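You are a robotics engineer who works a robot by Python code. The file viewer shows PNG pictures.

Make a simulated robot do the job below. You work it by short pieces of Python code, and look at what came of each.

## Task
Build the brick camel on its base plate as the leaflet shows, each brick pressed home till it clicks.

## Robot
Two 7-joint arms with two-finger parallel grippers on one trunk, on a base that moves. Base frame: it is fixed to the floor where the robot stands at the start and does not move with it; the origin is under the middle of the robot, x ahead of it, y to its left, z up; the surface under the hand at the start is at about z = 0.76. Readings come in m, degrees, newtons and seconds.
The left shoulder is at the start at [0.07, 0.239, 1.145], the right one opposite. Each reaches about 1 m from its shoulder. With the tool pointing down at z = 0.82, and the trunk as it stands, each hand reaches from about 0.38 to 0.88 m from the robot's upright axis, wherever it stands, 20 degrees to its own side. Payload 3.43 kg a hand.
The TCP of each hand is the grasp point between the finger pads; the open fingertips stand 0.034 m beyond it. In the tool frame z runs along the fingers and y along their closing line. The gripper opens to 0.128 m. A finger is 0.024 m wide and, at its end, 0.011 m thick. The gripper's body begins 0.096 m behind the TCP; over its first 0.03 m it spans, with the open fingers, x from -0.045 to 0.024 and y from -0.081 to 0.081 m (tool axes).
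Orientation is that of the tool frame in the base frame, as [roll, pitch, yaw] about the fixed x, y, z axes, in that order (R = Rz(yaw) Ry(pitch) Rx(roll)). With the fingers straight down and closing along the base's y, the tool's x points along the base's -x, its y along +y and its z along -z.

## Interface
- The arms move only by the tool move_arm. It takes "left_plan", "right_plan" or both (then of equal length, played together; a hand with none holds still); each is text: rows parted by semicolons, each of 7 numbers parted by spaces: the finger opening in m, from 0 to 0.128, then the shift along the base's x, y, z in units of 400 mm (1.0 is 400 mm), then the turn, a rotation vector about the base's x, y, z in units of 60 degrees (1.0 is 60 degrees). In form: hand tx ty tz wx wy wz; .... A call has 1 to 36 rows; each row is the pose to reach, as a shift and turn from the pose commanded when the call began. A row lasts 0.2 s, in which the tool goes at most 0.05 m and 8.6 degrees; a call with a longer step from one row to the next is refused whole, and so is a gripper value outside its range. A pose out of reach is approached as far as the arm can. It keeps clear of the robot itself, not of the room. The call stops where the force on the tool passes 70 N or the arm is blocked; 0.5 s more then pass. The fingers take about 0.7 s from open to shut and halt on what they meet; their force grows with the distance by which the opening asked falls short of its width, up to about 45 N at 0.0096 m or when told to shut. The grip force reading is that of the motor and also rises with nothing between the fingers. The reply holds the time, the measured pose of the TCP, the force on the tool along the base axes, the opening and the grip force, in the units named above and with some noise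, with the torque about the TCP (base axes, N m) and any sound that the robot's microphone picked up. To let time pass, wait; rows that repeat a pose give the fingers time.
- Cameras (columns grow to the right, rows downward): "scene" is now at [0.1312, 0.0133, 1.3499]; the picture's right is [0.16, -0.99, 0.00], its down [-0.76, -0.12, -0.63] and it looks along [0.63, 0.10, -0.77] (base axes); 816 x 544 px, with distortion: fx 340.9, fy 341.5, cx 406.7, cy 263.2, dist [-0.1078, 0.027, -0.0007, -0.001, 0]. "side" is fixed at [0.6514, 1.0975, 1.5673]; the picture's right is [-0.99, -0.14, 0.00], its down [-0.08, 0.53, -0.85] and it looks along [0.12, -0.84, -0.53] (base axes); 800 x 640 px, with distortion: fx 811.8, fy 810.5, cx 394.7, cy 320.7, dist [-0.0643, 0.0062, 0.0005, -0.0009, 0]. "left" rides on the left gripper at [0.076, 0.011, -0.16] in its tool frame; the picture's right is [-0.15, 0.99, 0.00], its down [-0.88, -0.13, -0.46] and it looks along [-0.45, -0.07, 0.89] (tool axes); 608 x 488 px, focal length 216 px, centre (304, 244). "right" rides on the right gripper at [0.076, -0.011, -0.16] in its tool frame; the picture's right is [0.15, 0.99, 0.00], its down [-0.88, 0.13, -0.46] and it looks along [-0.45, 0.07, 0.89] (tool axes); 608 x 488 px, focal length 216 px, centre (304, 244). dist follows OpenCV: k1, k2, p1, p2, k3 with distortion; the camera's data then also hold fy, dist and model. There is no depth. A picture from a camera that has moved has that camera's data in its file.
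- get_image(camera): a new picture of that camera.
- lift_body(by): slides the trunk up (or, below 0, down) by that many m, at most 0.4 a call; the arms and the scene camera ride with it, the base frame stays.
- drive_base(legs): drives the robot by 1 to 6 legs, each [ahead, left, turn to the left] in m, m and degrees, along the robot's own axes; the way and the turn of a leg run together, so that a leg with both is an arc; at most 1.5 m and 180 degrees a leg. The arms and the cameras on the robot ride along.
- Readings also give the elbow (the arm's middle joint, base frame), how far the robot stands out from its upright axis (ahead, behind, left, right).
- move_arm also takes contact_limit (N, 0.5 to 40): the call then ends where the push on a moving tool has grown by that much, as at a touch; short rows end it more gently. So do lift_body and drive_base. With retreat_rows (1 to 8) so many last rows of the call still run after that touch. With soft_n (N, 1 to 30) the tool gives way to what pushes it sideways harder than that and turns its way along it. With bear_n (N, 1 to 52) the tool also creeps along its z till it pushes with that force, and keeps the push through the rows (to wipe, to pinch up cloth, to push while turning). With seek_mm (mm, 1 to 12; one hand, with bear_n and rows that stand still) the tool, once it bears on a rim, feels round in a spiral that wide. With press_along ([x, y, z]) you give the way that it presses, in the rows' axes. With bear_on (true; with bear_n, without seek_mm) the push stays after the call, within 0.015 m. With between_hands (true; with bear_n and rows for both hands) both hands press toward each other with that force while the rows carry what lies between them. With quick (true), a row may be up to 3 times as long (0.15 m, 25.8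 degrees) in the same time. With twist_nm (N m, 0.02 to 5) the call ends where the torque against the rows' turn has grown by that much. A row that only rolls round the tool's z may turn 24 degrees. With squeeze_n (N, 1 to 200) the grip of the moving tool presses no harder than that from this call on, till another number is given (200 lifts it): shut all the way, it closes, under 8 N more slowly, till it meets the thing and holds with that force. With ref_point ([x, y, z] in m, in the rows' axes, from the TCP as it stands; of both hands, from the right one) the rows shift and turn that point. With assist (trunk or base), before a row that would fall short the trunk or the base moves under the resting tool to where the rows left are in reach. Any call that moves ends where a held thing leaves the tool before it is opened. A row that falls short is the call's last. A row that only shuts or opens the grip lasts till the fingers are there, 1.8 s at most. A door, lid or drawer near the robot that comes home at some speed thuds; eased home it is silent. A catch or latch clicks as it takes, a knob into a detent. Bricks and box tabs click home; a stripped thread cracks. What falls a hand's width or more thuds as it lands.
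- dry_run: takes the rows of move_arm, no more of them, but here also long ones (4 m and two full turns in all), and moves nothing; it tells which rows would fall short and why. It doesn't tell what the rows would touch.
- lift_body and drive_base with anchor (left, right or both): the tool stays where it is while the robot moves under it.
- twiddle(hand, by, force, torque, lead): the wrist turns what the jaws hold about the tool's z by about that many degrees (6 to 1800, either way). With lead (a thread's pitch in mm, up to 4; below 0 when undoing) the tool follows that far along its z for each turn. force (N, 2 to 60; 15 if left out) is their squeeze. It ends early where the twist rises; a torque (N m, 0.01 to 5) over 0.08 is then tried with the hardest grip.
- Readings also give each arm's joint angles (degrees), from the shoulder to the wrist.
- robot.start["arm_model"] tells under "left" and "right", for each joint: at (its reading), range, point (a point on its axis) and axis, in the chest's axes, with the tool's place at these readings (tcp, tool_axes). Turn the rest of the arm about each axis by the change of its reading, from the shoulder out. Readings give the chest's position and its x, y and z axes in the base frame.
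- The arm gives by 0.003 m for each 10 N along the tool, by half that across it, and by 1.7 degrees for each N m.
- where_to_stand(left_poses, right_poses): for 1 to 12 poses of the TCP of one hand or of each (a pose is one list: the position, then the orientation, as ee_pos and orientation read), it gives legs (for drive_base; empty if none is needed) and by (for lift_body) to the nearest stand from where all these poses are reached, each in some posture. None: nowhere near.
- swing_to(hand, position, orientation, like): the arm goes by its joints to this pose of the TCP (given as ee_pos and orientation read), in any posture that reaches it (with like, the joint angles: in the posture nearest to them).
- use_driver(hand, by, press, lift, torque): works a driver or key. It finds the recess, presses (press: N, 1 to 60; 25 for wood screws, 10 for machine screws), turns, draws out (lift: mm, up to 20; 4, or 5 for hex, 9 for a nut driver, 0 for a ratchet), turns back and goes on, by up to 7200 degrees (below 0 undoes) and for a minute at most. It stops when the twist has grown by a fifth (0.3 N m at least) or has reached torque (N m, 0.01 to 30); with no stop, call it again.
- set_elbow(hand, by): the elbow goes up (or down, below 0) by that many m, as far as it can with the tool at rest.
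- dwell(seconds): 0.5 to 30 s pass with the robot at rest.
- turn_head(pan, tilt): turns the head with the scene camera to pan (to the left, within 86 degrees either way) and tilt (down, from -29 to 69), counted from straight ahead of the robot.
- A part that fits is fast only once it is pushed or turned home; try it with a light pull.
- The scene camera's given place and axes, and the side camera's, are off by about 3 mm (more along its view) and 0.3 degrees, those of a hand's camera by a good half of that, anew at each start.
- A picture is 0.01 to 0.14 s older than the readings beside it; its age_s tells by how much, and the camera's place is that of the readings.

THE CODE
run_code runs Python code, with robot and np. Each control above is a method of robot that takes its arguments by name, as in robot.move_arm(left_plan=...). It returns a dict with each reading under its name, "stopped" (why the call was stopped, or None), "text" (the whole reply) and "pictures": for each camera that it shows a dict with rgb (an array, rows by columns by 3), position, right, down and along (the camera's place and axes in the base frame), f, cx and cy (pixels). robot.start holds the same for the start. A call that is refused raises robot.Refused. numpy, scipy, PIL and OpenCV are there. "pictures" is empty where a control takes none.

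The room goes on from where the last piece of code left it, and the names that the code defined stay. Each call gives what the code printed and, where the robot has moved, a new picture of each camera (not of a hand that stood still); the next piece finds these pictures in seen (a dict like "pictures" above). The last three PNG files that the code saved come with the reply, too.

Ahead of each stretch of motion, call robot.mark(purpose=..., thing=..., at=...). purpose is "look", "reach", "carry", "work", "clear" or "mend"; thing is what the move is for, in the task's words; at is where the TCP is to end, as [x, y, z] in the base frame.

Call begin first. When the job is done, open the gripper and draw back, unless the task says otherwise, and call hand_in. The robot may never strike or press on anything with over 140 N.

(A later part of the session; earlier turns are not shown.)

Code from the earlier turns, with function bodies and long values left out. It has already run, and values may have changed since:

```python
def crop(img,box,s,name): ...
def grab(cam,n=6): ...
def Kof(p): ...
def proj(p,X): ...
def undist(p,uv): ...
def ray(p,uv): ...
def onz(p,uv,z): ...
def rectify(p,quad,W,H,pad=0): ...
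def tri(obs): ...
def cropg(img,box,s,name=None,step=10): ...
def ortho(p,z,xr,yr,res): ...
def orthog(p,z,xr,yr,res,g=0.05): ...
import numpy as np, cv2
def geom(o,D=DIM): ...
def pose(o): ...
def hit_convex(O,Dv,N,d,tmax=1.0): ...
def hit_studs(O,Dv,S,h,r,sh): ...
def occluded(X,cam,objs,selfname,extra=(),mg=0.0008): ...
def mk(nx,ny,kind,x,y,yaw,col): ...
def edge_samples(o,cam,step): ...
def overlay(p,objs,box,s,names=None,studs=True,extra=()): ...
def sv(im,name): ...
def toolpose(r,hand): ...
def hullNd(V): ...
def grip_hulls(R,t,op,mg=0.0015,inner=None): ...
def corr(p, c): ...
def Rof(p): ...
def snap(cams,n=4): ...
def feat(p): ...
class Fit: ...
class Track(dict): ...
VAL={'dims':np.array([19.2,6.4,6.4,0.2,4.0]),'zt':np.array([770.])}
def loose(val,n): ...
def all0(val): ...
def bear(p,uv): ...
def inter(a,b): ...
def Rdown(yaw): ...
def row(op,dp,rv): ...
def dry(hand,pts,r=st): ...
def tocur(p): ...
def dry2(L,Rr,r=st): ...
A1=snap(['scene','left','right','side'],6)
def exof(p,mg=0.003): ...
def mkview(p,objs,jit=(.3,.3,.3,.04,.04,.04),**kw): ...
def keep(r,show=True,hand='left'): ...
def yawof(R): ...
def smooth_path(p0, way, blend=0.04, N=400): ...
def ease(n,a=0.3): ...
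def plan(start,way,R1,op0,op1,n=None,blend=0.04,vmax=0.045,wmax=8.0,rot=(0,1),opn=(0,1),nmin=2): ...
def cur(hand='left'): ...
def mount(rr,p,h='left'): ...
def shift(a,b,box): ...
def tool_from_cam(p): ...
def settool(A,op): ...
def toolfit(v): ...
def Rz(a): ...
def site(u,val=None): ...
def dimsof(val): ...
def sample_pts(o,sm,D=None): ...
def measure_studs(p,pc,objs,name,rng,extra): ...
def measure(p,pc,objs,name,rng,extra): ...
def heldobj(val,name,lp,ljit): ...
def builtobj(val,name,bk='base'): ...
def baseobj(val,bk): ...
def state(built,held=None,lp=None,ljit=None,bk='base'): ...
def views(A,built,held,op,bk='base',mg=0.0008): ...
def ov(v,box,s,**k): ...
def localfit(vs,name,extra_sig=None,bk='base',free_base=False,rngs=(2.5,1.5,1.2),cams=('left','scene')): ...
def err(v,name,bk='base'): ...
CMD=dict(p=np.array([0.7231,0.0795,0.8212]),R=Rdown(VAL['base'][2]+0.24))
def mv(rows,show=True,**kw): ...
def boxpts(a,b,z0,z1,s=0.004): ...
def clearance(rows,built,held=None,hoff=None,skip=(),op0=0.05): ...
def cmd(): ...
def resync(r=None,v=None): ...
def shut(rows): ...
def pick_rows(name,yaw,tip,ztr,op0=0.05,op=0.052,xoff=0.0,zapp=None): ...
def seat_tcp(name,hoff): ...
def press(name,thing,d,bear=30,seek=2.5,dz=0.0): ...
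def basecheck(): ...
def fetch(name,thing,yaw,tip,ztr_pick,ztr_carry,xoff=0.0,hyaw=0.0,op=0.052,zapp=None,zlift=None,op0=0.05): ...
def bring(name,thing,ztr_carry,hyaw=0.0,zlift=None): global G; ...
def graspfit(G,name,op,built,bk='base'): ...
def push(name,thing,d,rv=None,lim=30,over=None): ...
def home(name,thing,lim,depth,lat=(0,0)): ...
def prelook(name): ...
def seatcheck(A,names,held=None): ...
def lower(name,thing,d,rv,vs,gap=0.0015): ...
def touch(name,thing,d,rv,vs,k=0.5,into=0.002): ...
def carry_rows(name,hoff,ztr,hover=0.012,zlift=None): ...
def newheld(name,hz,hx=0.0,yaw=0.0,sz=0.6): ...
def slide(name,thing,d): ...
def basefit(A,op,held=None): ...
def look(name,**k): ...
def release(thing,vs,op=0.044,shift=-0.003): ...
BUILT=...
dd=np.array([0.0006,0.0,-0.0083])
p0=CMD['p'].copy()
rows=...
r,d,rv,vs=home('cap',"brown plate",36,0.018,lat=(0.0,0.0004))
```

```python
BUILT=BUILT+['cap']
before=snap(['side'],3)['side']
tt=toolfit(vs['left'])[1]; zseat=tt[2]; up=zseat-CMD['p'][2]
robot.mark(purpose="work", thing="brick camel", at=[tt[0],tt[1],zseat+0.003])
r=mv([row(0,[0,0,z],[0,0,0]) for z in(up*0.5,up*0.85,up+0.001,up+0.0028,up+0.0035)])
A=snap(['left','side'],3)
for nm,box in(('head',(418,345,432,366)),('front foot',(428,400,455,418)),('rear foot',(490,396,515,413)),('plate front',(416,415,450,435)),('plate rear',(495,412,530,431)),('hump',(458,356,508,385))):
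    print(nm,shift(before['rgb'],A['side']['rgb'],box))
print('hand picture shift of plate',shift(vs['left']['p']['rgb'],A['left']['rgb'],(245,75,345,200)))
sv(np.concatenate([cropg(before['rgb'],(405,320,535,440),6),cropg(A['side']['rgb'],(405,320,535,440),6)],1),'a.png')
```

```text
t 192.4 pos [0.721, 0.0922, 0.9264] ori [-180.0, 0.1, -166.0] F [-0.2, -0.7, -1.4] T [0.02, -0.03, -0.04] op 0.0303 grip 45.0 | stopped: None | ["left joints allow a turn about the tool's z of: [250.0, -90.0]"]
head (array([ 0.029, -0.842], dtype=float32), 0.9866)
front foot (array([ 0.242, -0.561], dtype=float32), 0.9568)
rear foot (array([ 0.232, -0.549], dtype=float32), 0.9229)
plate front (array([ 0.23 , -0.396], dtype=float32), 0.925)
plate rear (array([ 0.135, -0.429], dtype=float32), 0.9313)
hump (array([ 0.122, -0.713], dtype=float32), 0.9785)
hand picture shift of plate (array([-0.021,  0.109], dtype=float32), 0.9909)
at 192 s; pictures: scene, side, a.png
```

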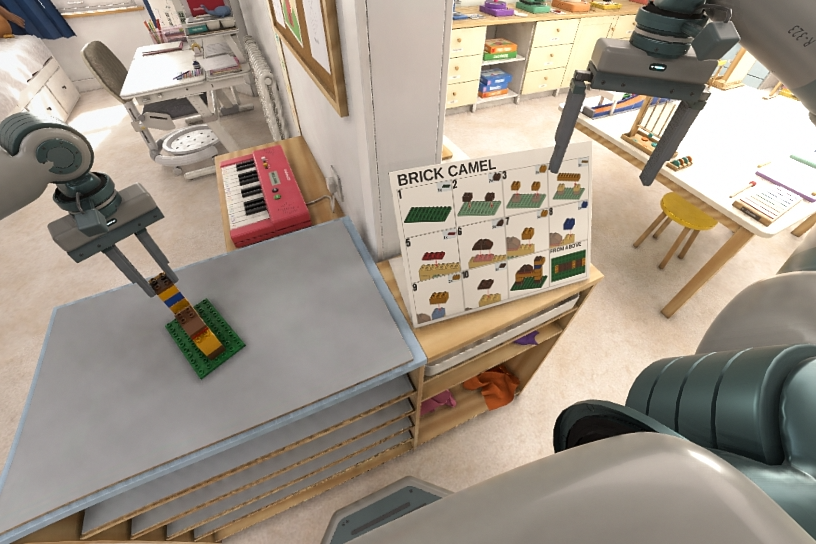

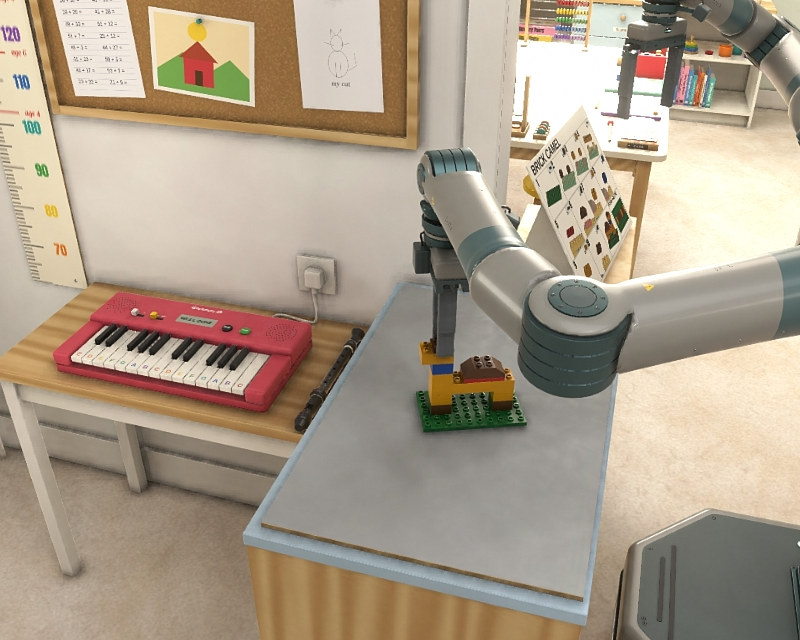

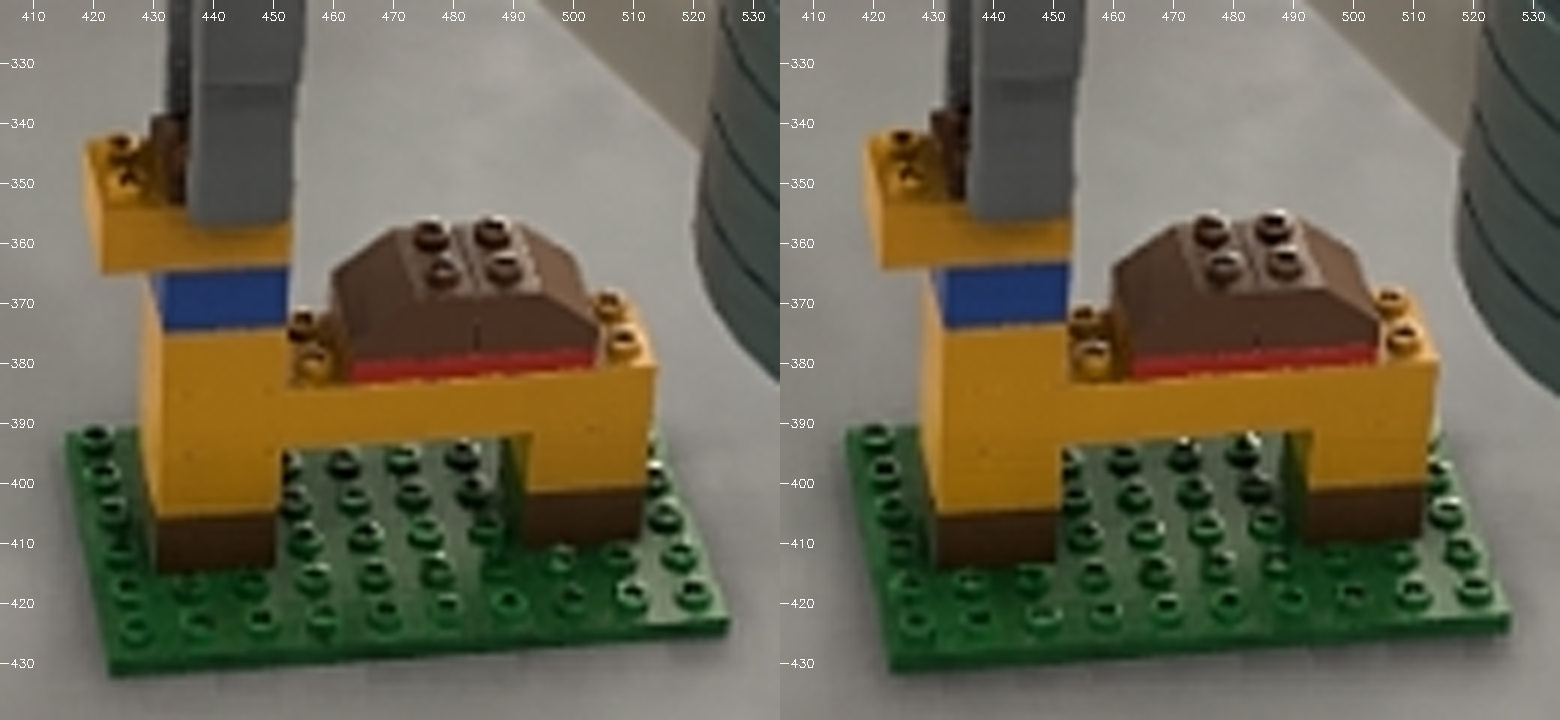

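```python
robot.mark(purpose="carry", thing="brick camel", at=[tt[0],tt[1],zseat])
r=mv([row(0,[0,0,z],[0,0,0]) for z in(-0.002,-0.0035,-0.0043)])
s=Rz(VAL['base'][2])[:,1]*-0.003
robot.mark(purpose="clear", thing="brick camel", at=list(CMD['p']+s))
r=mv([row(0.046,s,[0,0,0])])
v=basefit(snap(['left','side'],3),r['left_opening'])
sv(ov(v['left'],(225,55,395,280),5),'a.png')
```

```text
t 193.2 pos [0.721, 0.0913, 0.9253] ori [-179.9, 0.2, -166.0] F [1.3, -0.5, 4.2] T [0.03, -0.02, -0.01] op 0.0303 grip 44.8 | stopped: None | ["left joints allow a turn about the tool's z of: [250.0, -90.0]"]
t 194.2 pos [0.7224, 0.0892, 0.9218] ori [180.0, 0.2, -166.5] F [0.0, -0.3, -0.4] T [0.01, 0.01, 0.01] op 0.0457 grip 0.1 | stopped: None | ["left joints allow a turn about the tool's z of: [250.0, -90.0]"]
n 2264 med 0.201 [('left', 1165, 0.2), ('side', 1099, 0.2)]
base moved [-0.07  0.11 -0.1 ] [676.3  80.5  13.9]
at 194 s; pictures: scene, left, side, a.png
```

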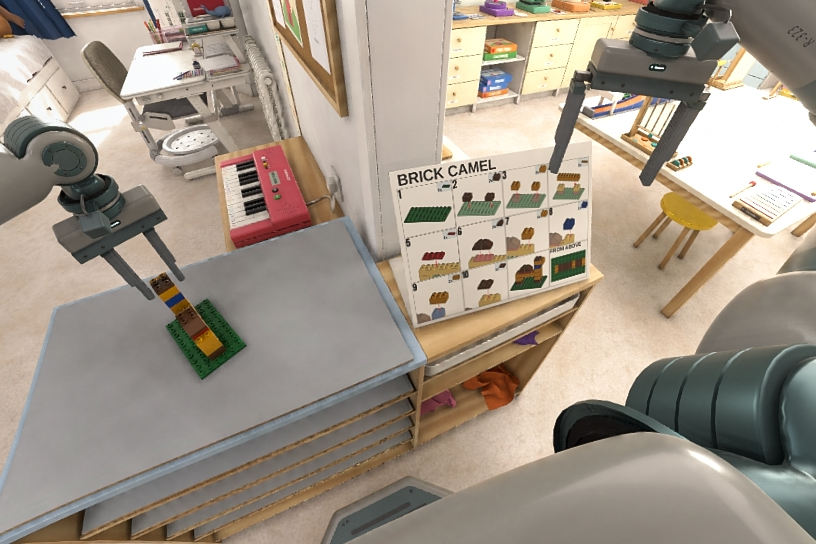

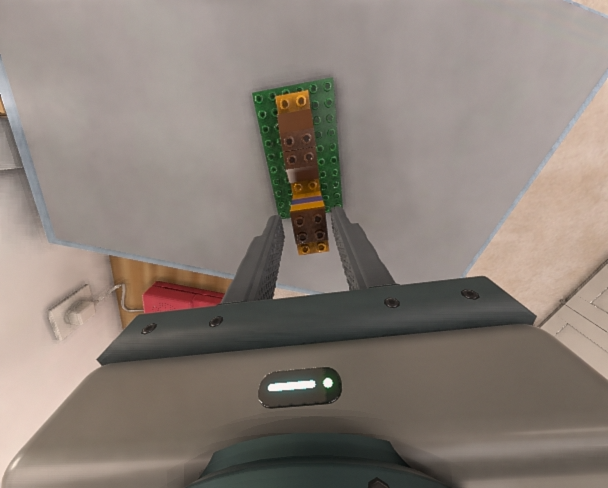

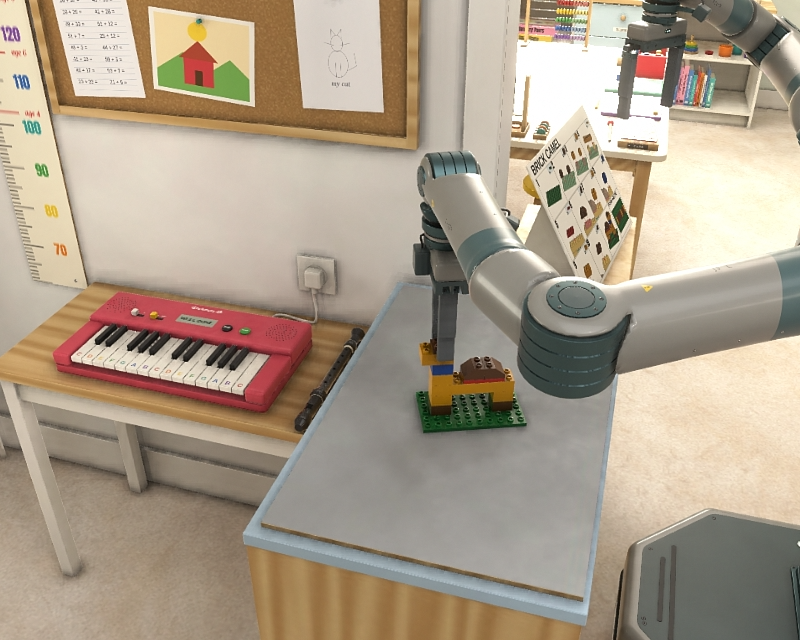

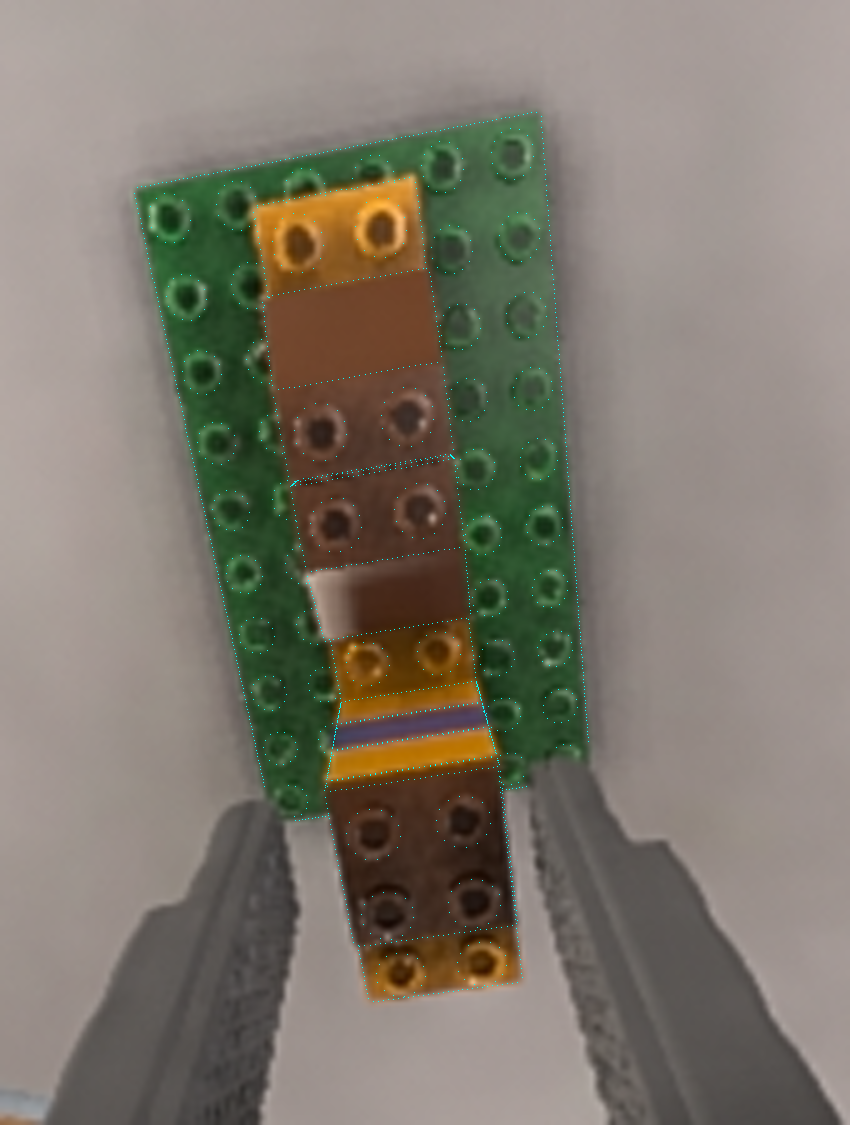

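```python
p0=CMD['p']; end=np.array([0.55,0.29,0.97])
rows=plan(cmd(),[np.r_[p0[:2],0.995],end],Rdown(20),0.046,0.128,blend=0.035,vmax=0.042,rot=(0.25,0.9),opn=(0.05,0.7))
print(len(rows),clearance(rows,BUILT,op0=0.046)); dr=robot.dry_run(left_plan=';'.join(rows))['text']; print(dr); assert dr.startswith('every')
robot.mark(purpose="clear", thing="brick camel", at=list(end))
r=mv(rows)
A=snap(['left','scene','side'],5)
v=basefit(A,r['left_opening'])
vv=seatcheck({k:A[k] for k in('left','side')},BUILT)
crop(A['side']['rgb'],(400,315,540,440),9,'a.png')
uv=proj(corr(A['left'],VAL['cam_left']),[[0.68,0.08,0.83]])[0].astype(int); print(uv)
crop(np.rot90(A['left']['rgb'][max(0,uv[1]-100):uv[1]+100,max(0,uv[0]-100):uv[0]+100],-1).copy(),(0,0,200,200),5,'b.png')
crop(A1['scene']['rgb'],(500,235,595,300),10,'c.png')
```

```text
11 head:4 cap:5 cap:28 cap:52 cap:54 cap:54 cap:66 cap:91 cap:123 slA:144 slA:157
every row is in reach
t 196.9 pos [0.5496, 0.291, 0.9706] ori [-179.8, -0.2, -160.0] F [0.8, -0.3, 0.3] T [0.01, -0.02, 0.01] op 0.1264 grip 0.1 | stopped: None | ["left joints allow a turn about the tool's z of: [260.0, -80.0]"]
n 2544 med 0.223 [('left', 573, 0.24), ('scene', 808, 0.28), ('side', 1163, 0.19)]
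base moved [ 0.03 -0.03  0.06] [676.3  80.5  13.9]
n 1685 med 0.184 [('left', 516, 0.22), ('side', 1169, 0.17)]
base [676.25  80.93  13.91] +- [0.35 0.5  0.1 ]
s_br2 [0.21 0.  ] +- [0.39 0.  ]
s_br1 [0.27 0.  ] +- [0.35 0.  ]
s_oB [-0.17  0.  ] +- [0.28 0.  ]
s_oC [-0.13  0.  ] +- [0.24 0.  ]
s_body [-0.13  0.61] +- [0.19 0.33]
s_red [0.5  0.11] +- [0.18 0.45]
s_slB [0.12 0.  ] +- [0.24 0.  ]
s_slA [0.26 0.  ] +- [0.21 0.  ]
s_oA [1.01 0.  ] +- [0.41 0.  ]
s_blue [0.43 0.  ] +- [0.24 0.  ]
s_head [ 0.23 -0.47] +- [0.21 0.48]
s_cap [0.21 0.  ] +- [0.22 0.  ]
[156 248]
at 197 s; pictures: scene, left, side, a.png, b.png, c.png
```

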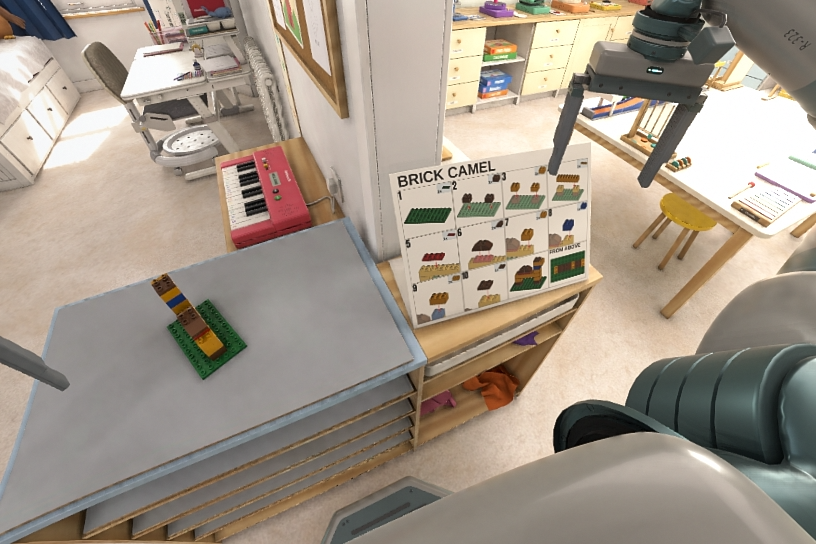

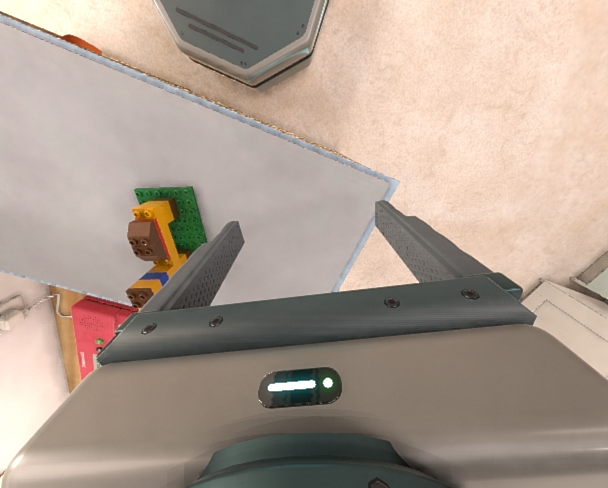

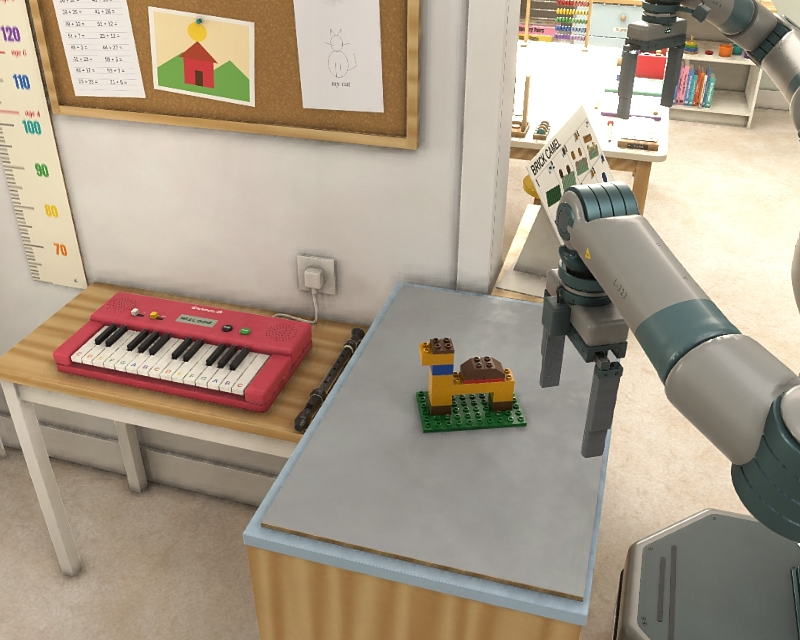

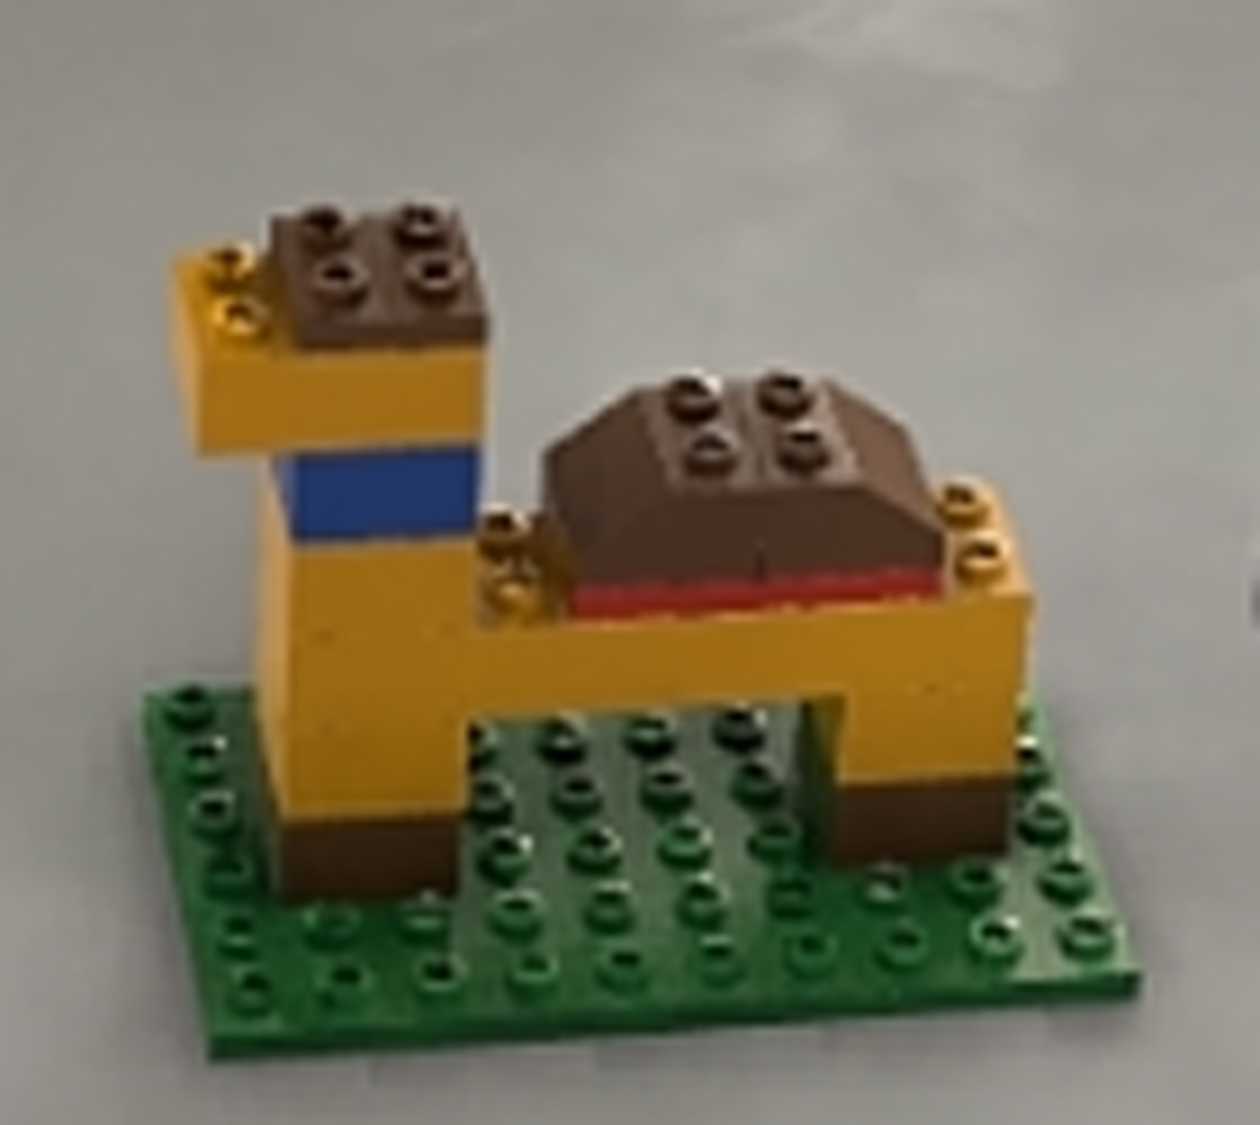

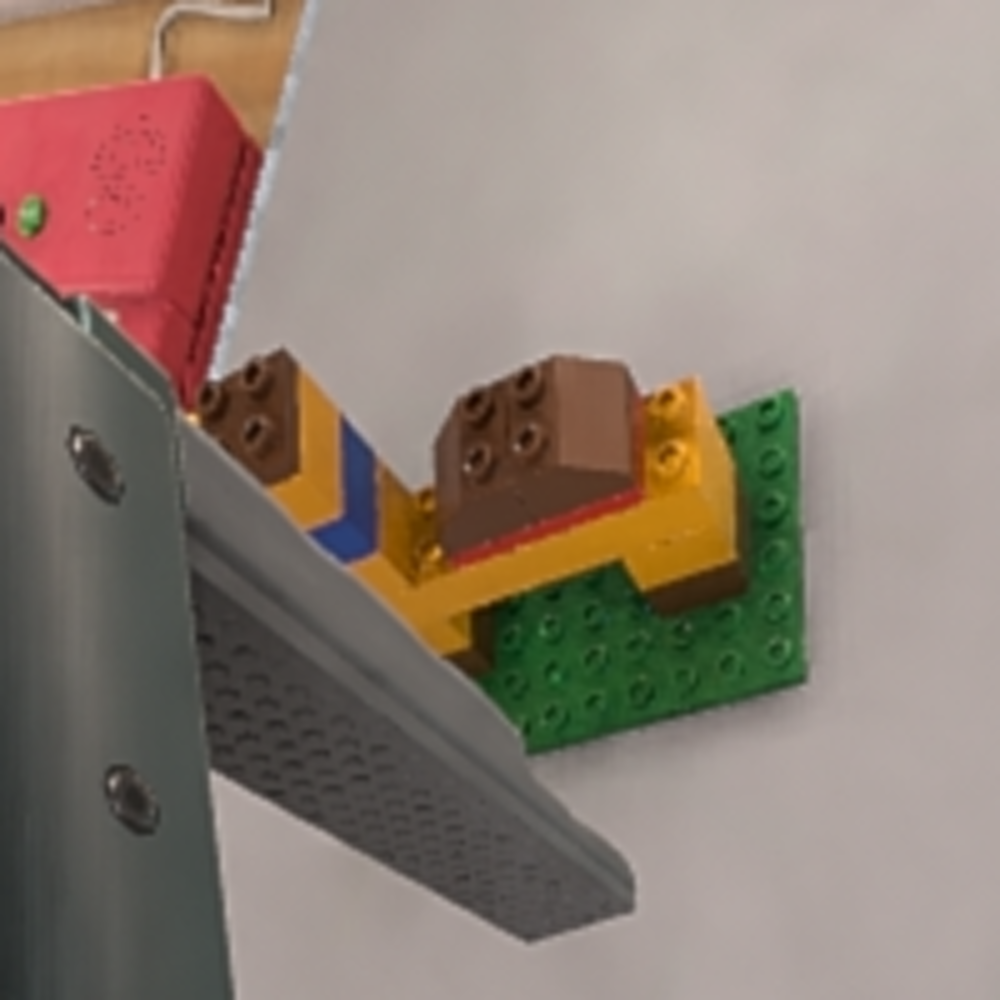

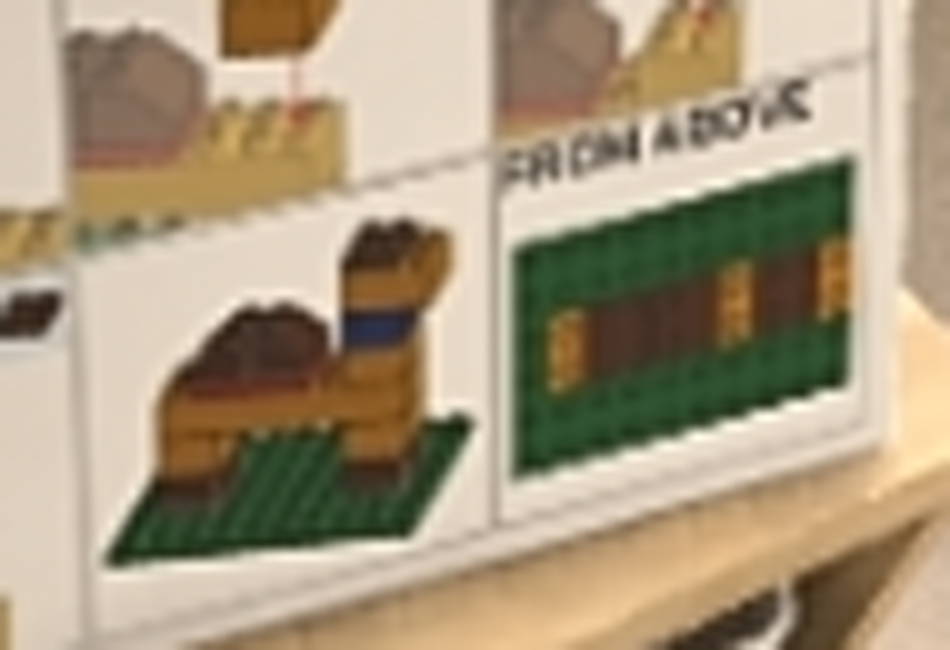

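Request:
hand_in()

```text
Handed in.
```

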